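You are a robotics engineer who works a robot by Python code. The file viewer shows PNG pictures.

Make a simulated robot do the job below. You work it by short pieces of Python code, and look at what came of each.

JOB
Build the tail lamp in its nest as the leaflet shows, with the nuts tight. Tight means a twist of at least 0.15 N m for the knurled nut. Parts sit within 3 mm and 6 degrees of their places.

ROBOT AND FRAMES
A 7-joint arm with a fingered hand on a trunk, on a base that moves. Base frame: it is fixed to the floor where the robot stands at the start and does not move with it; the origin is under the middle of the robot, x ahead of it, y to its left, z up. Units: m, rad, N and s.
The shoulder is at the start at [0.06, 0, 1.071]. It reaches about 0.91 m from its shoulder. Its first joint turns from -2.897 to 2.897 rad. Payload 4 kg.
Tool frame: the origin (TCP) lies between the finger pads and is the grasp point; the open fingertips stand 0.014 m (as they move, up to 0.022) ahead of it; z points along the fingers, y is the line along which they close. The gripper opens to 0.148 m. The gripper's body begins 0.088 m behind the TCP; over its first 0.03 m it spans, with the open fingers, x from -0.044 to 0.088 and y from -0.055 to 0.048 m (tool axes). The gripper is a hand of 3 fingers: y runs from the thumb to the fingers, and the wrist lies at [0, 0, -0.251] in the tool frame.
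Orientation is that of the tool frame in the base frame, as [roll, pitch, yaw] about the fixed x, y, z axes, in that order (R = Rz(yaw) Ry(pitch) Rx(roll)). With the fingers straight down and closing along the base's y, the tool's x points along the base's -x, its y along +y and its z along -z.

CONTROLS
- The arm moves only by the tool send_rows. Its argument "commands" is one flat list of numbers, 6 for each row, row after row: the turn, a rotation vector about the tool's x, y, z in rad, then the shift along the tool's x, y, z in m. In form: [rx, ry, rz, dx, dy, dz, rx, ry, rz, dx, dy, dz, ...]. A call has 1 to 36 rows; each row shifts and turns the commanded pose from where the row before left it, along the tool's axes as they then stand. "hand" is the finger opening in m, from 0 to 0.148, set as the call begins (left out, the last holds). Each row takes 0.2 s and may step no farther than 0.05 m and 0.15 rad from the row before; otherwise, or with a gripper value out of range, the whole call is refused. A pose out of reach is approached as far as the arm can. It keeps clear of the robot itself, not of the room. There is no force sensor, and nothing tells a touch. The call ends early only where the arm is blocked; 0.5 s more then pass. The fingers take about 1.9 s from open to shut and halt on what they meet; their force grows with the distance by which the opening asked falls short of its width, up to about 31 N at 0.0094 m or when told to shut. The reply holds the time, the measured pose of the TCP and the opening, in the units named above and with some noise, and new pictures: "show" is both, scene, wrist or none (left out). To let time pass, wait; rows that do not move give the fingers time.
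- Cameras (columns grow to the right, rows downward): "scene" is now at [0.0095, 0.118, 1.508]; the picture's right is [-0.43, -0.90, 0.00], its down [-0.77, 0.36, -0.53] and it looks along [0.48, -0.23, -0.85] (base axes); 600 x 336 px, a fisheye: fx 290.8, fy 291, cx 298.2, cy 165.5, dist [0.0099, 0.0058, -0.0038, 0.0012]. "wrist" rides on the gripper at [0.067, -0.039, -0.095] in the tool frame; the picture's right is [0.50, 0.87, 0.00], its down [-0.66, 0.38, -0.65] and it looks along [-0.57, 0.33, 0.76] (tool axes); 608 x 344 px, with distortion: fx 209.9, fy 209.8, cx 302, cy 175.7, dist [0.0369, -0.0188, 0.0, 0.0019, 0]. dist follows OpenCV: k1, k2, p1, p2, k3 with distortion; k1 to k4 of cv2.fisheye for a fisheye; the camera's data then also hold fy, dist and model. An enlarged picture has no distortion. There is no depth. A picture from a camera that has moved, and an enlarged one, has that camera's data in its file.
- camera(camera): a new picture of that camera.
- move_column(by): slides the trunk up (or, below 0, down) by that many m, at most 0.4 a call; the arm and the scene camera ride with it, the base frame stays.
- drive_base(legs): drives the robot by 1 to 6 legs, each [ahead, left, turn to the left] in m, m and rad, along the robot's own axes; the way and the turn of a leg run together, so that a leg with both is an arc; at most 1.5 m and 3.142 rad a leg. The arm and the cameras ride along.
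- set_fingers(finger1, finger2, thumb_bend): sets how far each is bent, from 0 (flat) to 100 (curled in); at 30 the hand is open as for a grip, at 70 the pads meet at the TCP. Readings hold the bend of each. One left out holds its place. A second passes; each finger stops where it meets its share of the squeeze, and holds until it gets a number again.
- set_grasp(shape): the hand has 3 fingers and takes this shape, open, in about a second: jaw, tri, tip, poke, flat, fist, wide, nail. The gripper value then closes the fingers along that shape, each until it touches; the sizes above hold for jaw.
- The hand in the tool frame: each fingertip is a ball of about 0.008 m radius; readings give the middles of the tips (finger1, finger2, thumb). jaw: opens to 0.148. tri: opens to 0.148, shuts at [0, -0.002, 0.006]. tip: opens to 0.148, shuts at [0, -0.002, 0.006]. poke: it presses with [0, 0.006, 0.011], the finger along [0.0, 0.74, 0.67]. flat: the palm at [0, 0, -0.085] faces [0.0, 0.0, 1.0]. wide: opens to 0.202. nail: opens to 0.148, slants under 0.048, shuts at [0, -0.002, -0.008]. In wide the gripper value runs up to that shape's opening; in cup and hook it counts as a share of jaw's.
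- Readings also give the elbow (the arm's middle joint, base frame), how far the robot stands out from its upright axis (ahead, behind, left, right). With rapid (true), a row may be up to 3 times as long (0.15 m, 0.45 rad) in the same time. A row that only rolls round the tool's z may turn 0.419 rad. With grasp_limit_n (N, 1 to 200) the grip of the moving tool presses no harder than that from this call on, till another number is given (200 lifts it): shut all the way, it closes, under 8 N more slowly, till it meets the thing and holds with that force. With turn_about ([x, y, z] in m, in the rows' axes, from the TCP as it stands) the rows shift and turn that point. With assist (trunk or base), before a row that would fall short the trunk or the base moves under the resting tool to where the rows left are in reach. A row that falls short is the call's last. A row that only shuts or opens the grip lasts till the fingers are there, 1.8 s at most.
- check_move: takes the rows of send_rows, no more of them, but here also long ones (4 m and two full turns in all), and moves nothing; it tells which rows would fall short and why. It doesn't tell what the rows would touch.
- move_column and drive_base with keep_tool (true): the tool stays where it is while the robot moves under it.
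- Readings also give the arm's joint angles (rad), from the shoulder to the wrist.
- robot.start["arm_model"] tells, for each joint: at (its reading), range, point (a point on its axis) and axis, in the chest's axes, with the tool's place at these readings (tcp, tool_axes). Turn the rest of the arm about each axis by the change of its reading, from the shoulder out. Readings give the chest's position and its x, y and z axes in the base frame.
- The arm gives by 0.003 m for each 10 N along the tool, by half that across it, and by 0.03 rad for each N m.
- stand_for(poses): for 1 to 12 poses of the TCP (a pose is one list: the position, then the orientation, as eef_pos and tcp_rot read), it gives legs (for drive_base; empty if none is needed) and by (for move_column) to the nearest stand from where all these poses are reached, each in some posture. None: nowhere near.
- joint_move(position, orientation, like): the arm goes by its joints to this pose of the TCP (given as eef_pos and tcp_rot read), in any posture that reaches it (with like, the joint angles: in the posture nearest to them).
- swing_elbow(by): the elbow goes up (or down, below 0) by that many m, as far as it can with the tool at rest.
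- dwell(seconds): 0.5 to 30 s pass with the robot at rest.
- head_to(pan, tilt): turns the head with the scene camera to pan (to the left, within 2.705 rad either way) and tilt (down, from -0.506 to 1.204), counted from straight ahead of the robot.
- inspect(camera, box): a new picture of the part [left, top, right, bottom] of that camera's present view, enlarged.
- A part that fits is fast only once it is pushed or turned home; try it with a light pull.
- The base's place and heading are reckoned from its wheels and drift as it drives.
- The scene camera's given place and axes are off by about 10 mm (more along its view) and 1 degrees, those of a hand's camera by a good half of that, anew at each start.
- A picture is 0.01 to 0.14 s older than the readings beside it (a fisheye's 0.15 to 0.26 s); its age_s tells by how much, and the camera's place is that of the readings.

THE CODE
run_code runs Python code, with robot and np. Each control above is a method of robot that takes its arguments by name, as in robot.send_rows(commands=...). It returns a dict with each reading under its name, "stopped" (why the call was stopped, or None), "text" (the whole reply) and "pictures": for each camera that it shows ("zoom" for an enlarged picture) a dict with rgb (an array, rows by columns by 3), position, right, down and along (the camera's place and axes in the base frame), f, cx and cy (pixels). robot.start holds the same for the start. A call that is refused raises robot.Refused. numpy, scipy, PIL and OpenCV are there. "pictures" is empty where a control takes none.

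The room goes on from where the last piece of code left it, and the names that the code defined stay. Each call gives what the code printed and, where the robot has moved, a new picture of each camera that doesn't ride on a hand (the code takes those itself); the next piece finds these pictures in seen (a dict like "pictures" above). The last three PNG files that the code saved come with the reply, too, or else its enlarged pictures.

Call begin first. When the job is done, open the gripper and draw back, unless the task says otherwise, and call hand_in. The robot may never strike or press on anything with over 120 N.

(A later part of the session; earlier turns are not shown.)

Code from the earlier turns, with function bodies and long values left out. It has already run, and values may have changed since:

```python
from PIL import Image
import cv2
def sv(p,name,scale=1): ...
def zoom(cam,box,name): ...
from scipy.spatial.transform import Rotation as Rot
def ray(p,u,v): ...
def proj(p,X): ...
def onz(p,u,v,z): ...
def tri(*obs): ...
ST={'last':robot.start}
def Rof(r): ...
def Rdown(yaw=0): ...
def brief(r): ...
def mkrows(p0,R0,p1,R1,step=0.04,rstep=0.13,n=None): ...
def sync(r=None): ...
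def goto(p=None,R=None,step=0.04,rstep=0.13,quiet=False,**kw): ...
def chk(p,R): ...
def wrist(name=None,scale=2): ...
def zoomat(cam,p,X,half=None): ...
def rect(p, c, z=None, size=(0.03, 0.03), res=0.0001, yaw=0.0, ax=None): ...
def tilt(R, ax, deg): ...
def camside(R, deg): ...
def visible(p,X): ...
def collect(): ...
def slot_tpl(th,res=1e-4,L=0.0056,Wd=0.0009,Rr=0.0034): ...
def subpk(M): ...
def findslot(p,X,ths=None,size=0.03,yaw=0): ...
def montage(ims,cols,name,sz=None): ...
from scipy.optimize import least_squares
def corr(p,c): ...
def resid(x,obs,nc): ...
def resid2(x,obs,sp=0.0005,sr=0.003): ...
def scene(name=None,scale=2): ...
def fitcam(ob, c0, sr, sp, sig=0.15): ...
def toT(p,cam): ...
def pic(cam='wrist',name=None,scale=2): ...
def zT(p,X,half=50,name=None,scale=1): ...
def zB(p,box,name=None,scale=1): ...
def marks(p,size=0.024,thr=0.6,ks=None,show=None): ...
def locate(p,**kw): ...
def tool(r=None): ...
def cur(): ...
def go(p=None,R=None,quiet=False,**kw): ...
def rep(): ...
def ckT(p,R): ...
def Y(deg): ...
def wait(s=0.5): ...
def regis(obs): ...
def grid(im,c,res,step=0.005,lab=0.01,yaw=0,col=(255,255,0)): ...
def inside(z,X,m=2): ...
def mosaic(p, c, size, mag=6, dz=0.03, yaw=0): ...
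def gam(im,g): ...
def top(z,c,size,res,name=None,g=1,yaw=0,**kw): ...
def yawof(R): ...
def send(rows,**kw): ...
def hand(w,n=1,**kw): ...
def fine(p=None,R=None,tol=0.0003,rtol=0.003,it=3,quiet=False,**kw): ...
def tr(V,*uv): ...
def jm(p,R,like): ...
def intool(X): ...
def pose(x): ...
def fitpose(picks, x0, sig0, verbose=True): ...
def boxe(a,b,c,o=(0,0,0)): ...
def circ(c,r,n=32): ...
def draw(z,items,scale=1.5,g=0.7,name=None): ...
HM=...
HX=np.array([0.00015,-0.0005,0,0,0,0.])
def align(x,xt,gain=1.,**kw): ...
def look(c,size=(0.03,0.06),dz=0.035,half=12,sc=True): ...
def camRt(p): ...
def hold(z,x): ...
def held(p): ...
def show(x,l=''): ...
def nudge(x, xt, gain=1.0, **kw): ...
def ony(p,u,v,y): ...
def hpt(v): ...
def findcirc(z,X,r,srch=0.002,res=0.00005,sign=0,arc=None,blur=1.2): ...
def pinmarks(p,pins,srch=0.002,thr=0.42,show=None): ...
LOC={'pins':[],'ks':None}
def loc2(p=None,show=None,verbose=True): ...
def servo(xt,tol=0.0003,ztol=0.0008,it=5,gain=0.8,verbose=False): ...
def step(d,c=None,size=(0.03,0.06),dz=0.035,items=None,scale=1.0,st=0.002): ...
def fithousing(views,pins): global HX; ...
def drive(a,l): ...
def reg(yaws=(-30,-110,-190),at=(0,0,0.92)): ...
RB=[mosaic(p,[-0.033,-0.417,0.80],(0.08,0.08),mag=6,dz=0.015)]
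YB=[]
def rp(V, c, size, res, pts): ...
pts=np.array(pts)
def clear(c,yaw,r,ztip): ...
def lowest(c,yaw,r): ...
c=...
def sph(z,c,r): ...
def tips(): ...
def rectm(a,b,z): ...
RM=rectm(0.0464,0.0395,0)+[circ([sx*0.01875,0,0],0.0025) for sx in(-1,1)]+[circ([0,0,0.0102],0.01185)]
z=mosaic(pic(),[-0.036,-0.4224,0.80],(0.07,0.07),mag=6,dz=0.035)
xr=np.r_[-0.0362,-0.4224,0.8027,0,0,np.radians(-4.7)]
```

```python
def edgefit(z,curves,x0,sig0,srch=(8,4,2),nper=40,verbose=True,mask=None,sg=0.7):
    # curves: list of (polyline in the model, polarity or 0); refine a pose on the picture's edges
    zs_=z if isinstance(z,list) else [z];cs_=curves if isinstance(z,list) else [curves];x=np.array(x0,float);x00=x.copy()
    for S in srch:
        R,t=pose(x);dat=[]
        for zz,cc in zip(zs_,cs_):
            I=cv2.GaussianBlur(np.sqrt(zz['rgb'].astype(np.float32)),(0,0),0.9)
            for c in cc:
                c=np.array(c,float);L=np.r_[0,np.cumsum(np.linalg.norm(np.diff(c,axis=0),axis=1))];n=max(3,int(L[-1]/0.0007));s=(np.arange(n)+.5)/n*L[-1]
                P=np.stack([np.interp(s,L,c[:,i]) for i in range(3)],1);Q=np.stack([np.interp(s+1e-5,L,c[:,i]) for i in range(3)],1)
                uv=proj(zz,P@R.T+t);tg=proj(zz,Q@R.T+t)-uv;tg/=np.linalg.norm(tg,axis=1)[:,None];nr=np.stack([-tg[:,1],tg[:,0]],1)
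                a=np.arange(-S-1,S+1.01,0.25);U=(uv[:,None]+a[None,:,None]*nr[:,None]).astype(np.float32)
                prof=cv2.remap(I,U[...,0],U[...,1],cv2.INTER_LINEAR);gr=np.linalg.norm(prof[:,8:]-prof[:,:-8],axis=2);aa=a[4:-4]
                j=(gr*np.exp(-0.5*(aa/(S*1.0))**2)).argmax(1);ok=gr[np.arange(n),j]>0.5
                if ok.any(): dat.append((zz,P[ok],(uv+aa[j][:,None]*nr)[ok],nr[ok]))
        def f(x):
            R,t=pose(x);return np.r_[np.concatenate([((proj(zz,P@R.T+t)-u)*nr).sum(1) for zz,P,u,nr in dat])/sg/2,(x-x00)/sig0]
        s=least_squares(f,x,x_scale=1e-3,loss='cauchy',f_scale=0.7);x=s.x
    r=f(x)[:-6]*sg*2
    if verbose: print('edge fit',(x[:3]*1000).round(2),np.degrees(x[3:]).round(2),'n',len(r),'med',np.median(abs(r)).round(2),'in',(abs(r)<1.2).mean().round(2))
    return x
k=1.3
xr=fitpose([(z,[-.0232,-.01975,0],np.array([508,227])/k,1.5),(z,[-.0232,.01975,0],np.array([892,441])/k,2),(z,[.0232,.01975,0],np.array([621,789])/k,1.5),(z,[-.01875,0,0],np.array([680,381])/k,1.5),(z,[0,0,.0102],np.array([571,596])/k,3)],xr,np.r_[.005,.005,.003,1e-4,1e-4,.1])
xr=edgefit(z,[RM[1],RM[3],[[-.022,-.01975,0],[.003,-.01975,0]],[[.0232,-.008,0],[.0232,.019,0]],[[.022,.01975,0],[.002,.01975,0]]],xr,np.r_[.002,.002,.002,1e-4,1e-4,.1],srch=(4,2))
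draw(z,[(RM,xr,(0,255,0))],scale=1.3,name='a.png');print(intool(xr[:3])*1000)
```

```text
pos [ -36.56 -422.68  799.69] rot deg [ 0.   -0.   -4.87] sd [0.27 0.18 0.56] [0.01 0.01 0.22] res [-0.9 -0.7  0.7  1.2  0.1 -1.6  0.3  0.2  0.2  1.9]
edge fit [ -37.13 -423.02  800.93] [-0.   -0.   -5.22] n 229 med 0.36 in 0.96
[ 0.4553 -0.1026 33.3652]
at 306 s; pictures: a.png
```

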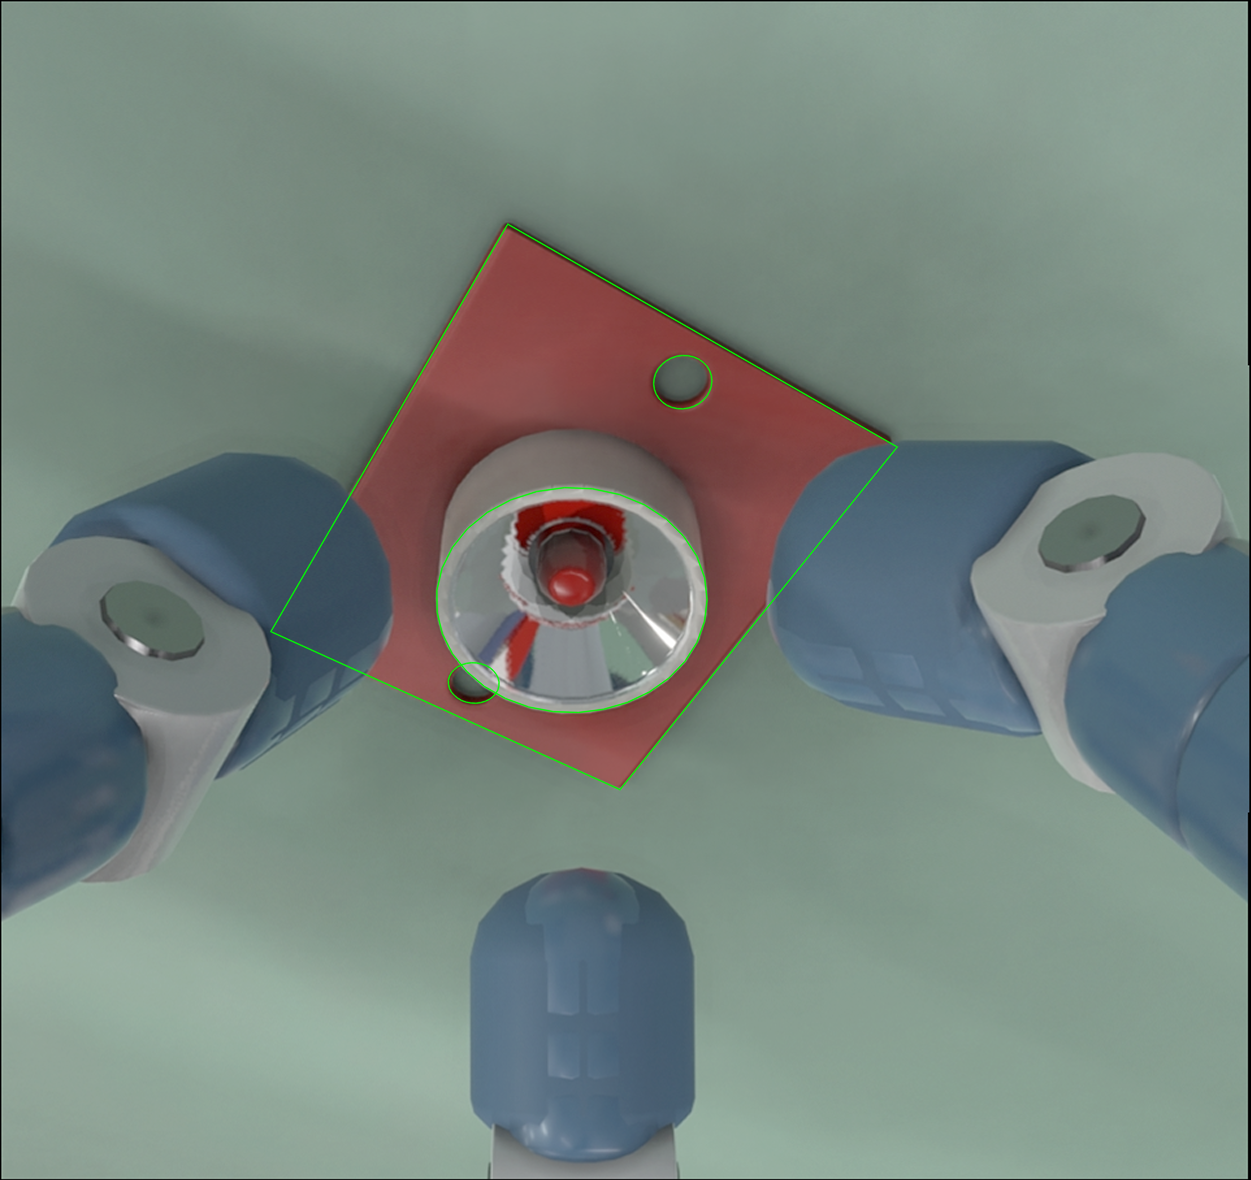

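```python
fine([-0.0374,-0.4232,0.8203],Y(-5),it=3,step=0.005)
hand(0.026);wait()
hand(0.0,grasp_limit_n=5);wait(1);rep();print(ST['last']['fingertips'])
def centre(hw=75): 
    p=pic();return zB(p,[304-hw,165-hw*0.566,304+hw,165+hw*0.566])
a=centre()
go(cur()[0]+[0,0,0.008],step=0.003);wait();print(ST['last']['fingertips']);b=centre()
wait(5);print(ST['last']['fingertips']);c=centre()
montage([a['rgb'],b['rgb'],c['rgb']],2,'a.png')
```

```text
it 3 t 309.9 T [-0.0384 -0.4236  0.821 ] err [-1.  -0.4  0.7] rot [-8. -0.  5.] w 0.0359 bend [61.0, 60.0, 60.0] j7 -1.375
t 313.1 T [-0.0373 -0.4235  0.8233] err [ 0.1 -0.3  3. ] rot [-8. -1.  5.] w 0.0181 bend [67.0, 68.0, 66.0] j7 -1.377
[[0.0128, 0.0071, 0.0038], [-0.0122, 0.0071, 0.0042], [0.0002, -0.0116, 0.0041]]
t 314.1 T [-0.037  -0.4229  0.8292] err [0.4 0.3 0.9] rot [-8. -0.  5.] w 0.0175 bend [68.0, 68.0, 65.0] j7 -1.384
[[0.0123, 0.0065, 0.0035], [-0.0108, 0.0053, 0.0058], [-0.0001, -0.0141, 0.004]]
[[0.0123, 0.0065, 0.0035], [-0.0108, 0.0053, 0.0058], [-0.0001, -0.0141, 0.004]]
at 320 s; pictures: scene, a.png
```

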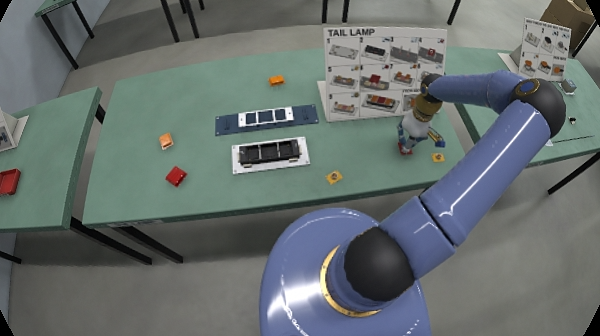

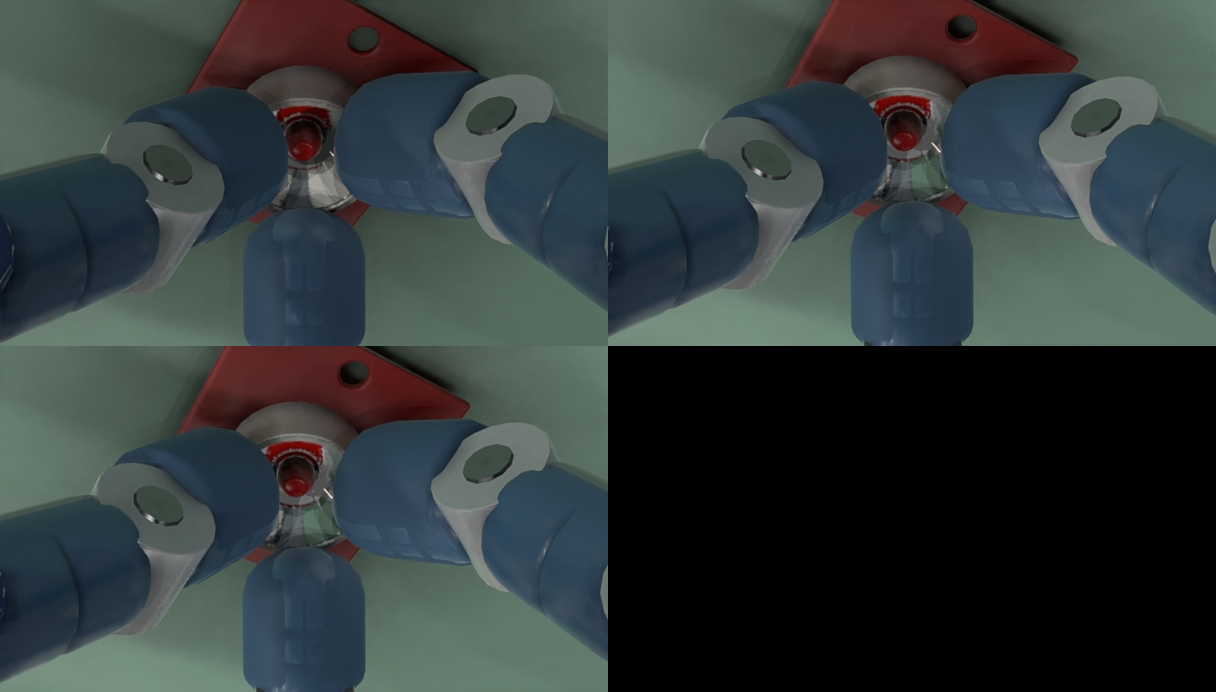

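```python
z=mosaic(pic(),[-0.036,-0.4224,0.80],(0.07,0.07),mag=6,dz=0.02)
draw(z,[(RM,xr,(0,255,0)),([sph(z,t,0.008) for t in tips()],np.zeros(6),(255,0,0))],scale=1.0,name='a.png')
zT(pic('scene'),[-0.037,-0.423,0.815],12,'b.png');
go(cur()[0]-[0,0,0.004],step=0.002);wait()
hand(0.036);wait();go(cur()[0]+[0,0,0.006],step=0.003);wait()
z=mosaic(pic(),[-0.036,-0.4224,0.80],(0.07,0.07),mag=6,dz=0.02)
draw(z,[(RM,xr,(0,255,0))],scale=1.0,name='c.png');
```

```text
t 320.3 T [-0.0373 -0.4231  0.8269] err [0.1 0.1 2.6] rot [-8. -0.  5.] w 0.0175 bend [68.0, 68.0, 65.0] j7 -1.379
t 323.0 T [-0.038  -0.4221  0.8314] err [-0.6  1.1  1.1] rot [-8. -0.  5.] w 0.0355 bend [61.0, 60.0, 60.0] j7 -1.386
at 323 s; pictures: scene, a.png, b.png, c.png
```

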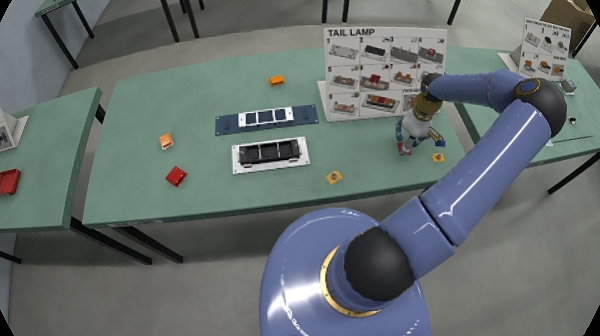

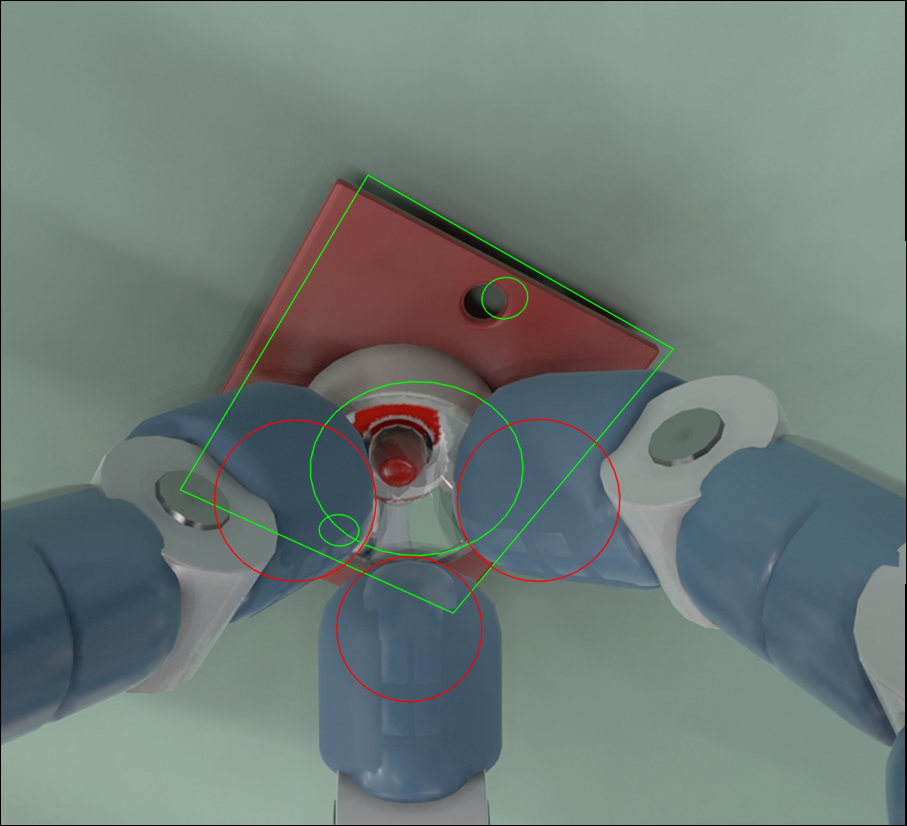

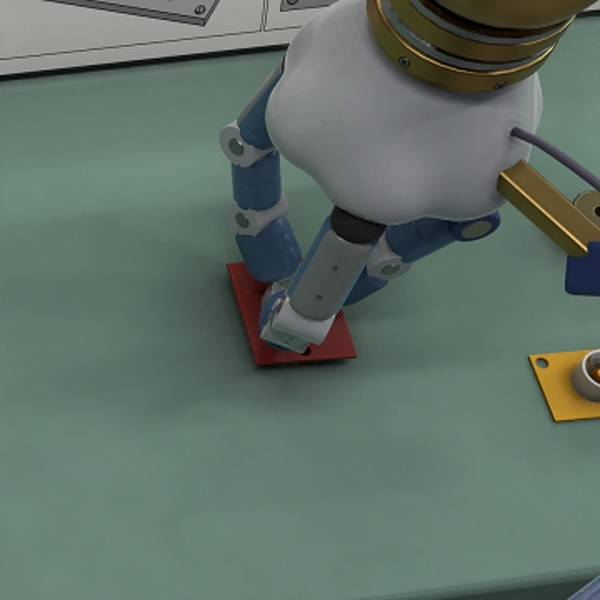

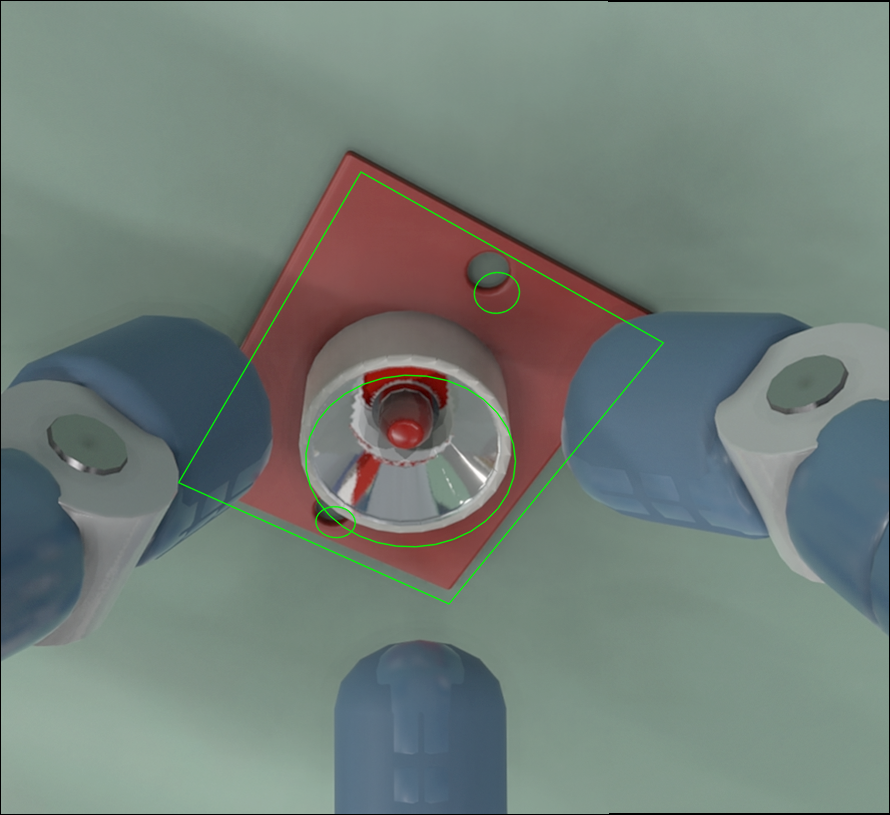

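```python
go(cur()[0]+[0,0,0.02],step=0.01)
go([-0.037,-0.36,0.85]);hand(0.024)
fine([-0.037,-0.36,0.822],it=2,step=0.01)
for i in range(12):
    go(cur()[0]-[0,0,0.001],quiet=True);r=wait(0.5)
    ft=np.array(r['fingertips']);print('cmd %.1f meas %.1f'%(cur()[0][2]*1000,tool()[0][2]*1000),'tips z',ft[:,2]*1000,'r',np.hypot(ft[:,0],ft[:,1])*1000)
    if tool()[0][2]-cur()[0][2]>0.0028: break
z=mosaic(pic(),[-0.037,-0.385,0.80],(0.12,0.07),mag=5,dz=0.02)
draw(z,[(RM,xr,(0,255,0)),([sph(z,t,0.008) for t in tips()],np.zeros(6),(255,0,0))],scale=1.0,name='a.png')
zT(pic('scene'),[-0.037,-0.36,0.815],12,'b.png');
go(cur()[0]+[0,0,0.03],step=0.01)
```

```text
t 324.3 T [-0.0358 -0.4211  0.8507] err [1.6 2.1 0.4] rot [-8. -0.  5.] w 0.0355 bend [61.0, 60.0, 60.0] j7 -1.396
t 325.0 T [-0.0364 -0.3608  0.8508] err [ 0.6 -0.8  0.8] rot [-11.   1.   3.] w 0.0355 bend [61.0, 60.0, 60.0] j7 -1.222
it 2 t 329.2 T [-0.037  -0.3614  0.8222] err [-0.  -1.4  0.2] rot [ 2. -0. -3.] w 0.024 bend [64.0, 64.0, 64.0] j7 -1.196
cmd 821.0 meas 820.5 tips z [5.8 4.9 6.5] r [19.5862 19.9324 20.025 ]
cmd 820.0 meas 820.2 tips z [5.8 4.9 6.5] r [19.5862 19.9324 20.025 ]
cmd 819.0 meas 819.0 tips z [5.8 4.9 6.5] r [19.5862 19.9324 20.025 ]
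cmd 818.0 meas 814.5 tips z [5.8 4.9 6.5] r [19.5862 19.9324 20.025 ]
cmd 817.0 meas 815.9 tips z [5.8 4.9 6.5] r [19.5862 19.9324 20.025 ]
cmd 816.0 meas 815.7 tips z [5.8 4.9 6.5] r [19.5862 19.9324 20.025 ]
cmd 815.0 meas 815.4 tips z [5.8 4.9 6.5] r [19.5862 19.9324 20.025 ]
cmd 814.0 meas 815.7 tips z [5.8 4.9 6.5] r [19.5862 19.9324 20.025 ]
cmd 813.0 meas 815.7 tips z [5.8 4.9 6.5] r [19.5862 19.9324 20.025 ]
cmd 812.0 meas 814.3 tips z [5.7 5.9 6.3] r [18.8152 19.2263 19.804 ]
cmd 811.0 meas 815.0 tips z [5.7 5.6 5.7] r [18.8152 21.4227 21.2059]
t 341.5 T [-0.037  -0.3609  0.8397] err [-0.  -0.9 -1.3] rot [-1. -2. -3.] w 0.0244 bend [63.0, 64.0, 63.0] j7 -1.211
at 342 s; pictures: scene, a.png, b.png
```

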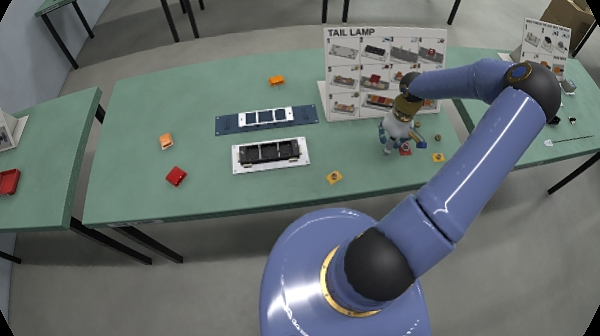

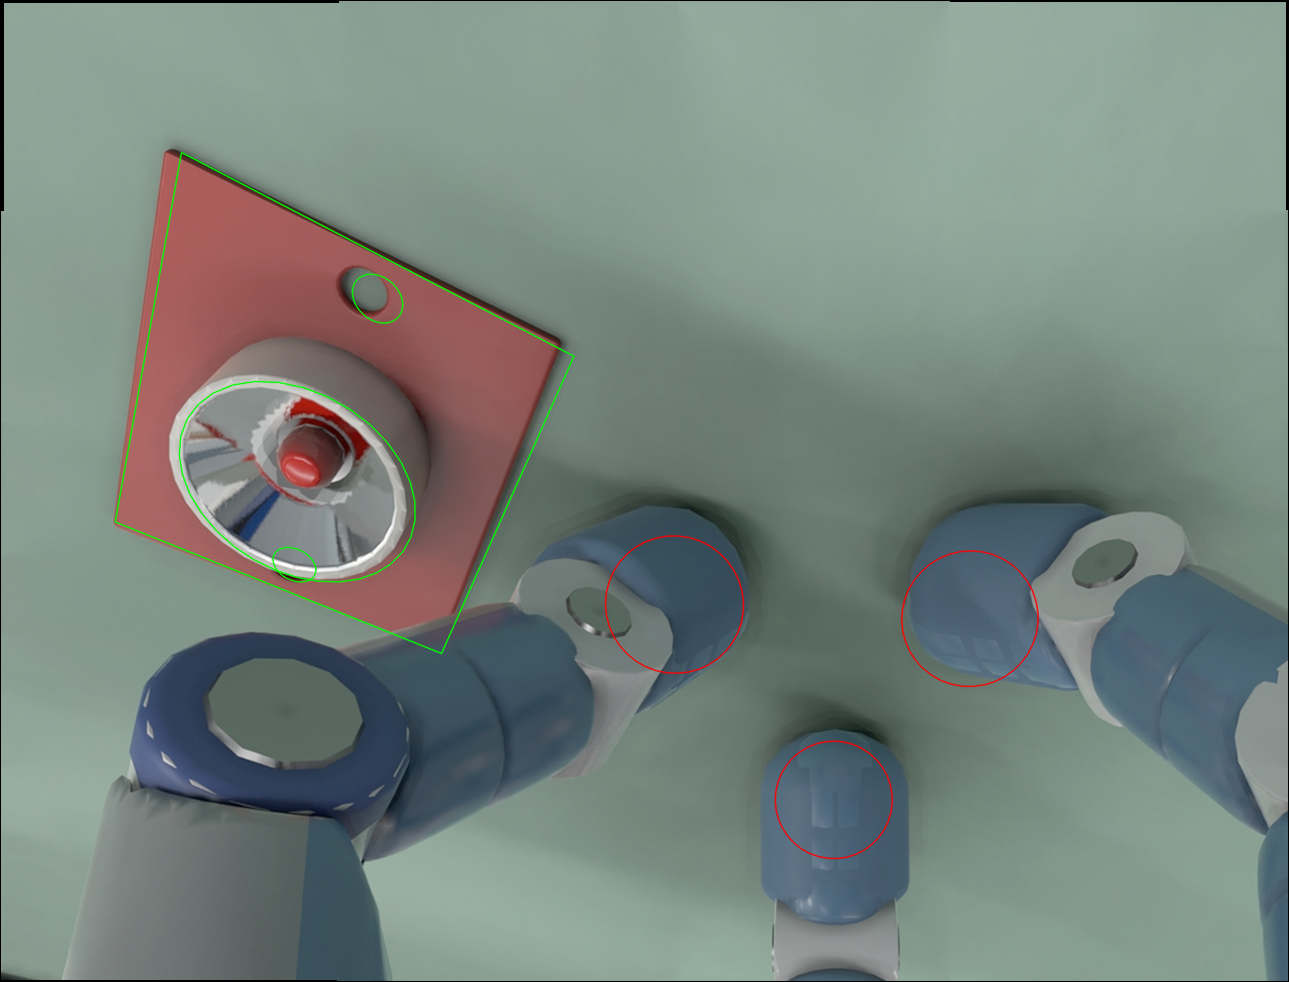

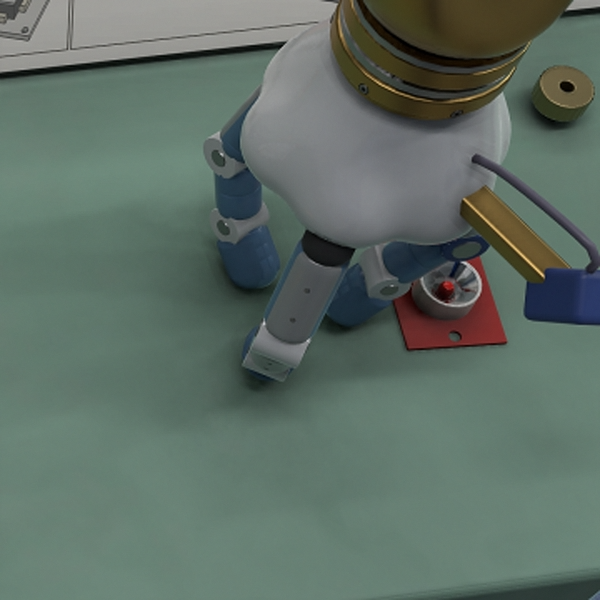

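```python
robot.set_grasp(shape='nail');hand(0.03)
go([-0.037,-0.335,0.84]);go([-0.037,-0.335,0.813],step=0.008);wait()
for i in range(12):
    go(cur()[0]-[0,0,0.0012],quiet=True);r=wait(0.5)
    ft=np.array(r['fingertips']);print('cmd %.1f meas %.1f'%(cur()[0][2]*1000,tool()[0][2]*1000),'tips z',ft[:,2]*1000,'r',np.hypot(ft[:,0],ft[:,1])*1000)
    if tool()[0][2]-cur()[0][2]>0.0025: break
z=mosaic(pic(),[-0.037,-0.335,0.80],(0.08,0.07),mag=5,dz=0.02)
draw(z,[([sph(z,t,0.008) for t in tips()],np.zeros(6),(255,0,0))],scale=1.0,name='a.png')
zT(pic('scene'),[-0.037,-0.335,0.815],12,'b.png');
go(cur()[0]+[0,0,0.035],step=0.01)
```

```text
t 345.8 T [-0.0361 -0.3376  0.8381] err [ 0.9 -2.6 -1.9] rot [-2. -1. -3.] w 0.0295 bend [67.0, 67.0, 55.0] j7 -1.138
t 347.0 T [-0.0358 -0.3351  0.8118] err [ 1.2 -0.1 -1.2] rot [ 2.  1. -4.] w 0.0295 bend [67.0, 67.0, 55.0] j7 -1.091
cmd 811.8 meas 812.0 tips z [-7.3 -8.5 -7.6] r [22.4662 22.1063 22.702 ]
cmd 810.6 meas 809.2 tips z [-7.3 -8.5 -7.6] r [22.4662 22.1063 22.702 ]
cmd 809.4 meas 809.2 tips z [-7.3 -8.5 -7.6] r [22.4662 22.1063 22.702 ]
cmd 808.2 meas 807.5 tips z [-7.3 -8.5 -7.6] r [22.4662 22.1063 22.702 ]
cmd 807.0 meas 806.4 tips z [-7.3 -8.5 -7.6] r [22.4662 22.1063 22.702 ]
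cmd 805.8 meas 805.9 tips z [-7.3 -8.5 -7.6] r [22.4662 22.1063 22.702 ]
cmd 804.6 meas 803.9 tips z [-7.3 -8.5 -7.6] r [22.4662 22.1063 22.702 ]
cmd 803.4 meas 803.1 tips z [-7.3 -8.5 -7.6] r [22.4662 22.1063 22.702 ]
cmd 802.2 meas 801.9 tips z [-7.3 -8.5 -7.6] r [22.4662 22.1063 22.702 ]
cmd 801.0 meas 800.8 tips z [-7.3 -8.5 -7.6] r [22.4662 22.1063 22.702 ]
cmd 799.8 meas 799.8 tips z [-7.3 -8.5 -7.6] r [22.4662 22.1063 22.702 ]
cmd 798.6 meas 799.3 tips z [-7.9 -8.1 -7.6] r [23.2215 24.1814 22.702 ]
t 360.3 T [-0.0366 -0.3335  0.8343] err [0.4 1.5 0.7] rot [-1.  0. -2.] w 0.0307 bend [67.0, 67.0, 55.0] j7 -1.124
at 360 s; pictures: scene, a.png, b.png
```

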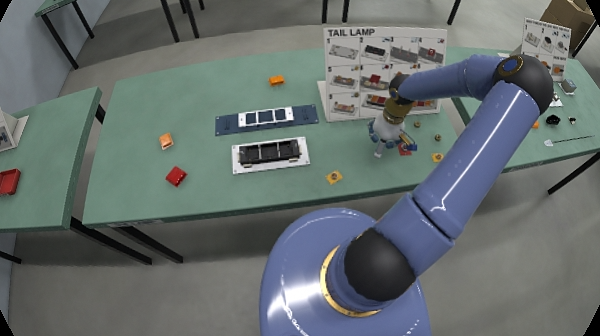

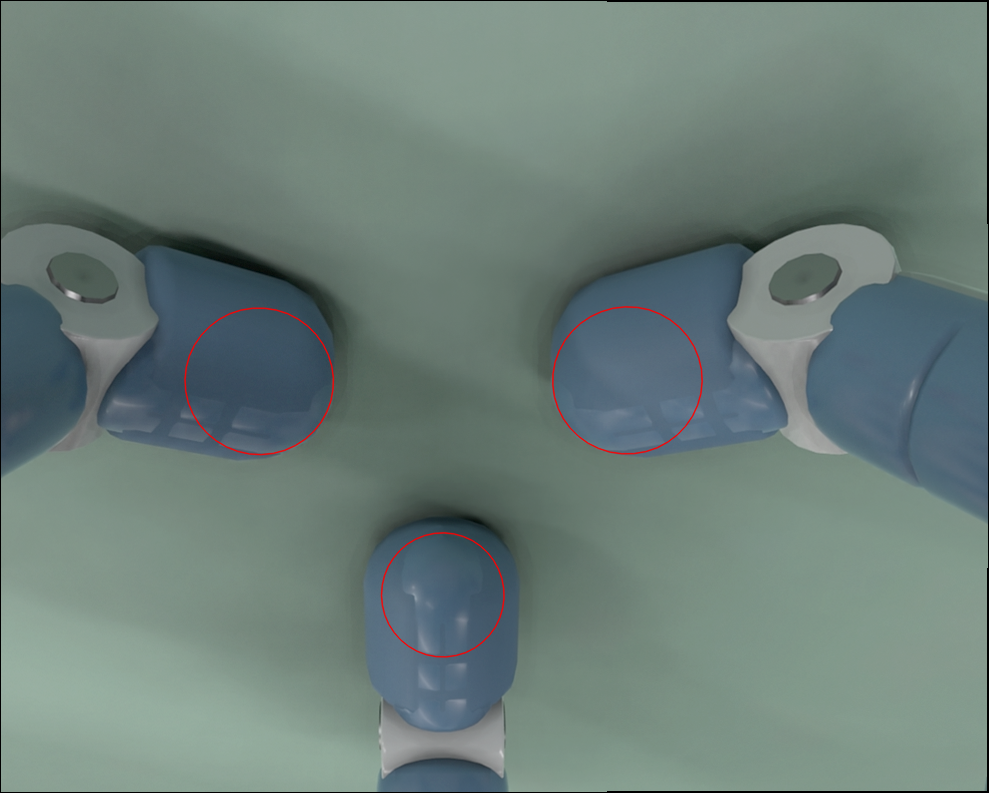

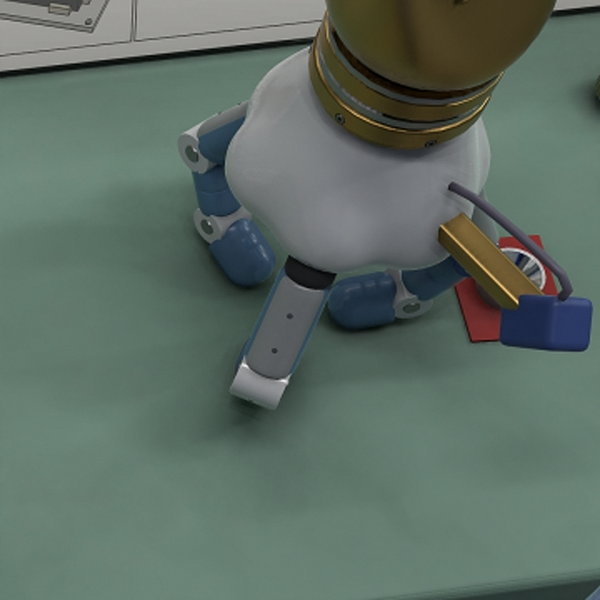

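```python
REDC=[RM[1],RM[3],[[-.022,-.01975,0],[.003,-.01975,0]],[[.0232,-.008,0],[.0232,.019,0]],[[.022,.01975,0],[.002,.01975,0]]]
hand(0.036)
go([-0.038,-0.424,0.835],Y(-6));rel=[];fits=[]
x=np.r_[-0.038,-0.424,0.801,0,0,np.radians(-6)]
for i in range(10):
    go([-0.038+0.002*np.cos(i*2),-0.424+0.002*np.sin(i*2),0.832+0.002*(i%2)],quiet=True);r=wait(0.6)
    p=pic();pm,Rm=tool();Rc,tc=camRt(p);rel.append(np.r_[Rm.T@(tc-pm),Rot.from_matrix(Rm.T@Rc).as_rotvec()])
    z=zT(p,[-0.038,-0.424,0.803],70)
    x=edgefit(z,REDC,x,np.r_[.003,.003,.003,1e-4,1e-4,.1],srch=(20,10,4,2),verbose=False);fits.append(x)
    print(((pm-cur()[0])*1000).round(1),(rel[-1][:3]*1000).round(1),(x[:3]*1000).round(1),np.degrees(x[5]).round(1))
rel=np.array(rel);print(rel.mean(0),rel.std(0))
draw(z,[(RM,x,(0,255,0))],scale=2,name='a.png');
```

```text
t 361.9 T [-0.0353 -0.4263  0.8333] err [ 2.7 -2.3 -1.7] rot [ 7.  1. -0.] w 0.0347 bend [65.0, 65.0, 53.0] j7 -1.395
[ 1.1 -2.6 -2.1] [ 72.4 -41.7 -99. ] [ -39.1 -424.1  802. ] -3.9
[ 1.2 -2.3 -1.4] [ 72.  -41.9 -99.1] [ -38.5 -424.5  803. ] -3.8
[ 0.6 -2.3 -0.7] [ 70.6 -42.5 -98.6] [ -37.8 -425.4  802.7] -3.9
[ 0.2 -1.4 -0.7] [ 70.7 -42.3 -97. ] [ -38.5 -424.7  801. ] -3.9
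[ 0.3 -1.4 -0.4] [ 71.8 -43.  -98.6] [ -39.2 -425.2  802. ] -3.8
[ 0.5 -1.2 -1.1] [ 71.7 -42.5 -97.3] [ -38.7 -424.8  801.6] -3.9
[-1.7 -0.2  0.6] [ 70.  -43.6 -96.8] [ -38. -426.  802.] -3.9
[ 0.6  0.1 -1.7] [ 71.8 -42.5 -98.1] [ -38.4 -424.   801.2] -3.9
[-1.5 -1.6 -1.3] [ 71.4 -42.1 -97.8] [ -39.8 -424.8  801.9] -3.9
[-0.8 -0.9  0.1] [ 71.6 -43.8 -96.5] [ -39.1 -425.3  801.1] -3.9
[ 0.0714 -0.0426 -0.0979 -0.6476 -0.371   1.0013] [0.0007 0.0007 0.0009 0.0007 0.0012 0.0008]
at 373 s; pictures: scene, a.png
```

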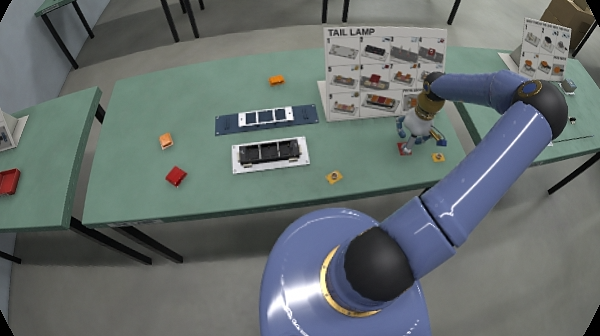

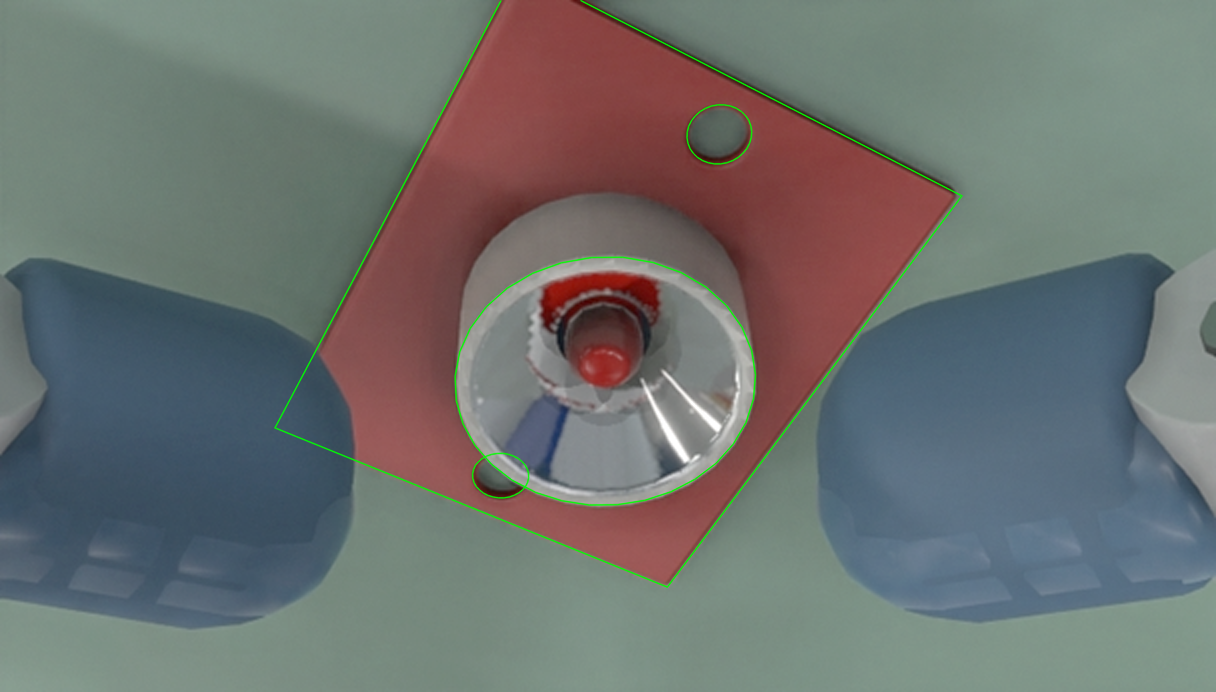

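```python
MT=rel.mean(0)[:3];MR=Rot.from_rotvec(rel.mean(0)[3:]).as_matrix()
def toolc(p): Rc,tc=camRt(p);R=Rc@MR.T;return tc-R@MT,R
def gservo(x,curves,dz,half=70,it=4,tol=0.0005,ztol=0.0004,zmid=0.002,srch=(20,10,4,2),off=(0,0)):
    # bring the TCP to dz over the part's origin
    for i in range(it+1):
        p=pic();z=zT(p,x[:3]+[0,0,zmid],half)
        x=edgefit(z,curves,x,np.r_[.003,.003,.002,1e-4,1e-4,.1],srch=srch,verbose=False)
        d=x[:3]+[off[0],off[1],dz]-toolc(p)[0];print('  to go',(d*1000).round(2),'yaw',np.degrees(x[5]).round(1))
        if (np.hypot(*d[:2])<tol and abs(d[2])<ztol) or i==it: break
        go(cur()[0]+d*(1 if np.linalg.norm(d)>0.002 else 0.75),quiet=True,step=0.004);wait(0.6)
    return x,z
go(None,Y(-3.9),quiet=True)
x,z=gservo(x,REDC,0.018,it=1)
x,z=gservo(x,REDC,0.008,it=5)
i0=draw(z,[(RM,x,(0,255,0))],scale=1)
hand(0.0,grasp_limit_n=5);wait(1);rep();print(ST['last']['fingertips']);a=centre(70)
go(cur()[0]+[0,0,0.008],step=0.003);wait();print(ST['last']['fingertips']);b=centre(70)
wait(4);print(ST['last']['fingertips']);c=centre(70)
montage([i0,a['rgb'],b['rgb'],c['rgb']],2,'a.png')
```

```text
to go [ -1.83   2.33 -14.15] yaw -3.8
  to go [ 0.37  0.05 -0.85] yaw -3.8
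  to go [  0.39   0.05 -10.89] yaw -3.8
  to go [-1.    0.19  1.74] yaw -3.9
  to go [ 0.77 -1.02 -0.01] yaw -4.0
  to go [-0.02  1.24 -0.6 ] yaw -3.9
  to go [ 0.55 -0.21  0.18] yaw -3.8
  to go [ 0.61 -0.17  0.1 ] yaw -3.7
t 383.3 T [-0.0379 -0.424   0.809 ] err [ 0.2 -1.  -1.4] rot [ 1. -1. -6.] w 0.018 bend [71.0, 70.0, 58.0] j7 -1.382
[[0.0142, 0.0084, -0.0082], [-0.0158, 0.0094, -0.0081], [-0.0005, -0.0182, -0.0079]]
t 384.4 T [-0.0369 -0.4243  0.8169] err [ 1.2 -1.4 -1.5] rot [ 3.  1. -8.] w 0.0177 bend [71.0, 71.0, 58.0] j7 -1.393
[[0.0142, 0.0084, -0.0082], [-0.0158, 0.0094, -0.0081], [-0.0005, -0.0182, -0.0079]]
[[0.0142, 0.0084, -0.0082], [-0.0158, 0.0094, -0.0081], [-0.0005, -0.0182, -0.0079]]
at 389 s; pictures: scene, a.png
```

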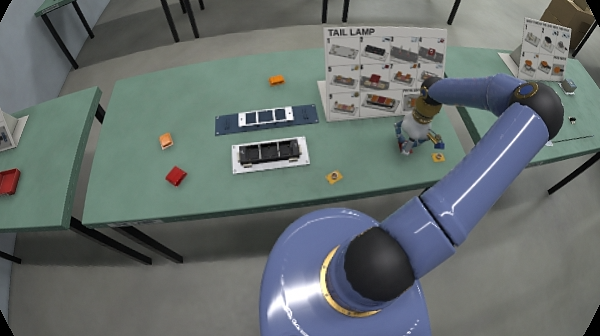

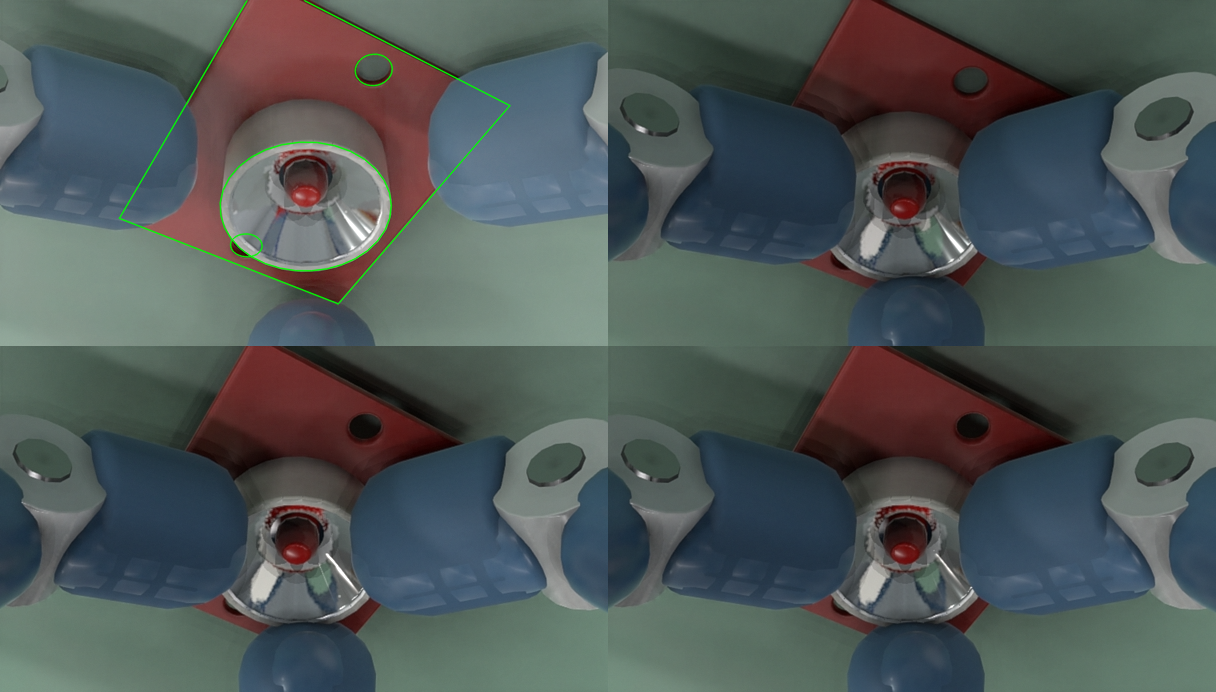

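```python
def arc(c,r,a0,a1,n=16): return [np.array(c)+[r*np.cos(a),r*np.sin(a),0] for a in np.radians(np.linspace(a0,a1,n))]
hold(z,x)
REDH=[RM[1],[[-.022,-.01975,0],[-.008,-.01975,0]],[[-.0232,-.019,-.0012],[-.0232,.006,-.0012]],arc([0,0,.0102],.01185,-30,20),arc([0,0,.0102],.01185,45,85),[[.0232,-.006,0],[.0232,.003,0]],[[.014,.01975,0],[.008,.01975,0]]]
go(cur()[0]+[0,0,0.05],step=0.015);wait()
p=pic();z=mosaic(p,tool()[0]-[0,0,0.01],(0.06,0.06),mag=6,dz=0.012)
x0=held(p);show(x0)
x=edgefit(z,REDH,x0,np.r_[.002,.002,.0003,.005,.005,.05],srch=(14,6,3,2));hold(z,x)
pc,Rc=toolc(p);print('in tool',Rc.T@(x[:3]-pc)*1000)
draw(z,[(RM,x,(0,255,0)),(REDH,x,(255,0,0))],scale=1.5,name='a.png');
```

```text
t 390.1 T [-0.0383 -0.423   0.8684] err [-0.1 -0.1  0. ] rot [1. 1. 2.] w 0.0177 bend [71.0, 71.0, 58.0] j7 -1.452
 [ -37.85 -423.65  860.02] [-0.23  0.05 -3.29]
edge fit [ -37.61 -423.89  859.34] [-0.65 -0.08 -2.2 ] n 121 med 0.04 in 0.93
in tool [-0.8884 -0.3802  8.5758]
at 391 s; pictures: scene, a.png
```

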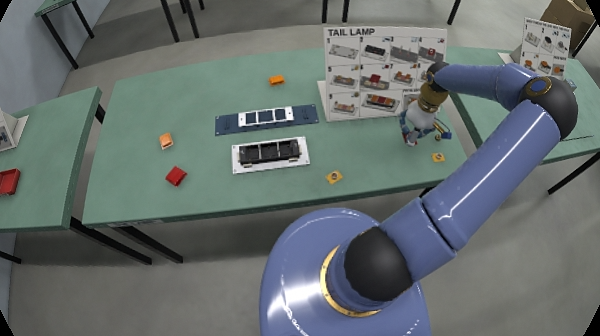

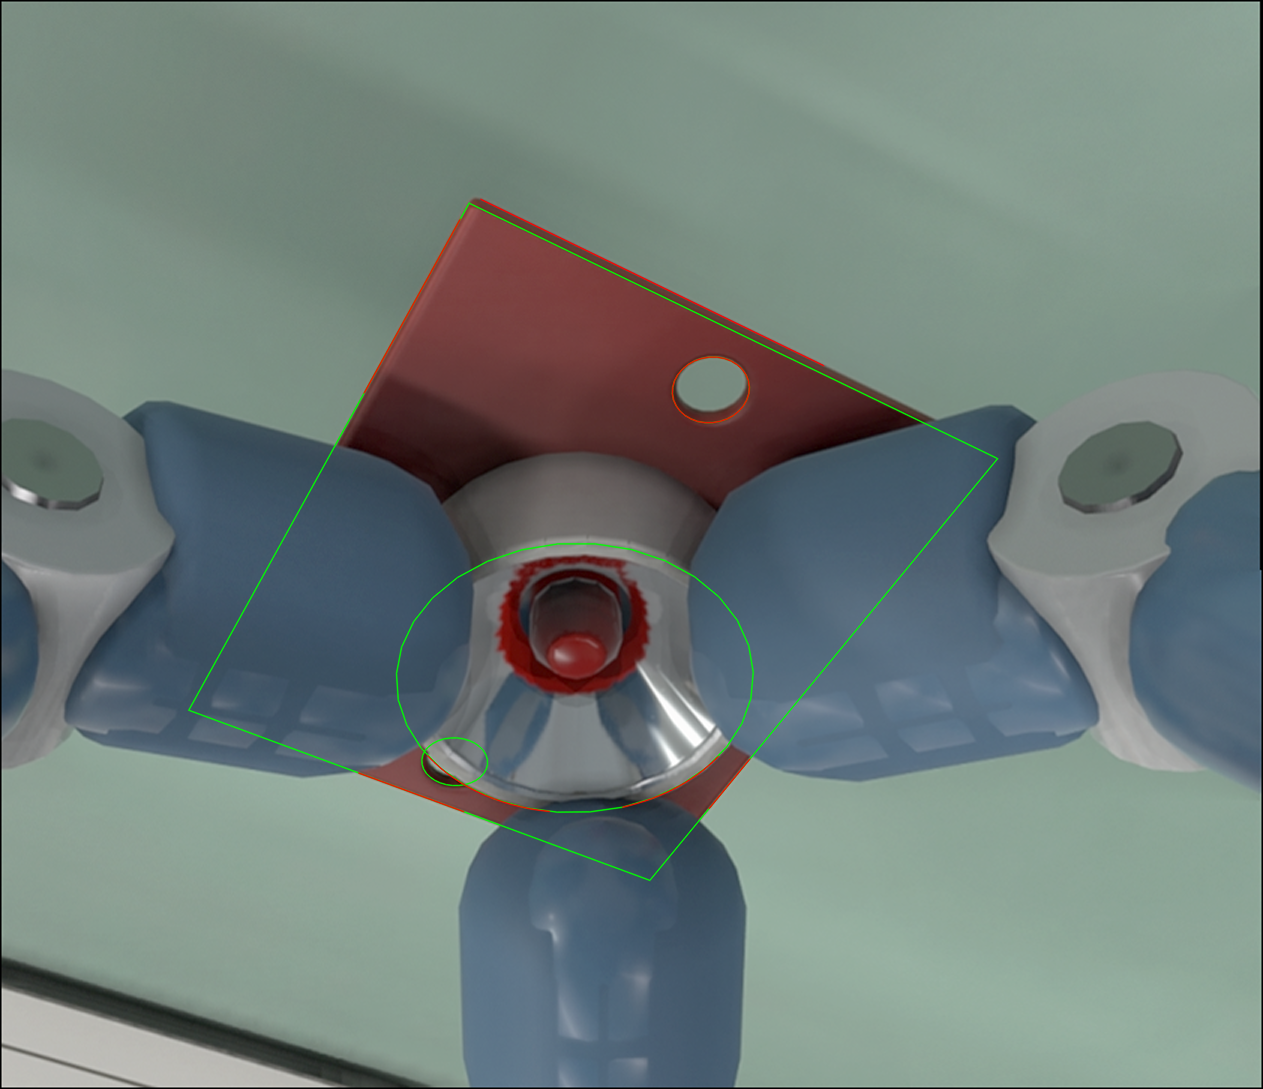

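```python
go([-0.03,-0.3,0.88],Y(-1.5),step=0.02);go([0,0,0.88],step=0.025);go([0,0,0.848],step=0.01);wait();print(ST['last']['joint angles'])
LOC.update(pins=['Ln','Lf','Rn','Rf','SL','SR'],ks=['nBL','nBR','nFL','nFR'])
p=loc2(show='c.png');show(held(p))
def inH(x,y,z,yaw=0): return np.r_[hpt([x,y,z]),0,0,HX[5]+yaw]
xt=inH(0,0,0.8345)
p,x=servo(xt,tol=0.0005,ztol=0.001,it=4)
z=mosaic(p,[0,0,0.815],(0.13,0.06),mag=5,dz=0.02)
draw(z,[(HM,HX,(0,255,0)),(RM,x,(255,0,0))],scale=1.1,name='a.png');
```

```text
t 392.4 T [-0.029  -0.3006  0.8813] err [ 1.  -0.6  1.3] rot [ 2. -2. -9.] w 0.0177 bend [71.0, 71.0, 58.0] j7 -1.152
t 395.5 T [ 0.0022 -0.0002  0.8786] err [ 2.2 -0.2 -1.4] rot [-4. -2.  0.] w 0.0177 bend [71.0, 71.0, 58.0] j7 -0.485
t 396.6 T [ 0.0009 -0.0001  0.8474] err [ 0.9 -0.1 -0.6] rot [-2. -2.  0.] w 0.0177 bend [71.0, 71.0, 58.0] j7 -0.433
[0.274, 0.911, 0.813, 1.916, -0.974, 0.768, -0.433]
  marks ['nBR', 'nFL', 'Lf', 'Rn', 'Rf', 'SR'] corr [ 2.3  1.6  4.6 -0.7  0.6  1.6] res [0.13 0.18 0.22 0.14 0.17 0.2 ]
 [  2.85  -1.5  840.02] [-0.44 -0.09  0.18]
  part [  2.85  -1.51 840.02] [-0.44 -0.09  0.18]
  part [  0.06  -0.13 834.27] [-0.68 -0.29  0.23]
at 398 s; pictures: scene, c.png, a.png
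```

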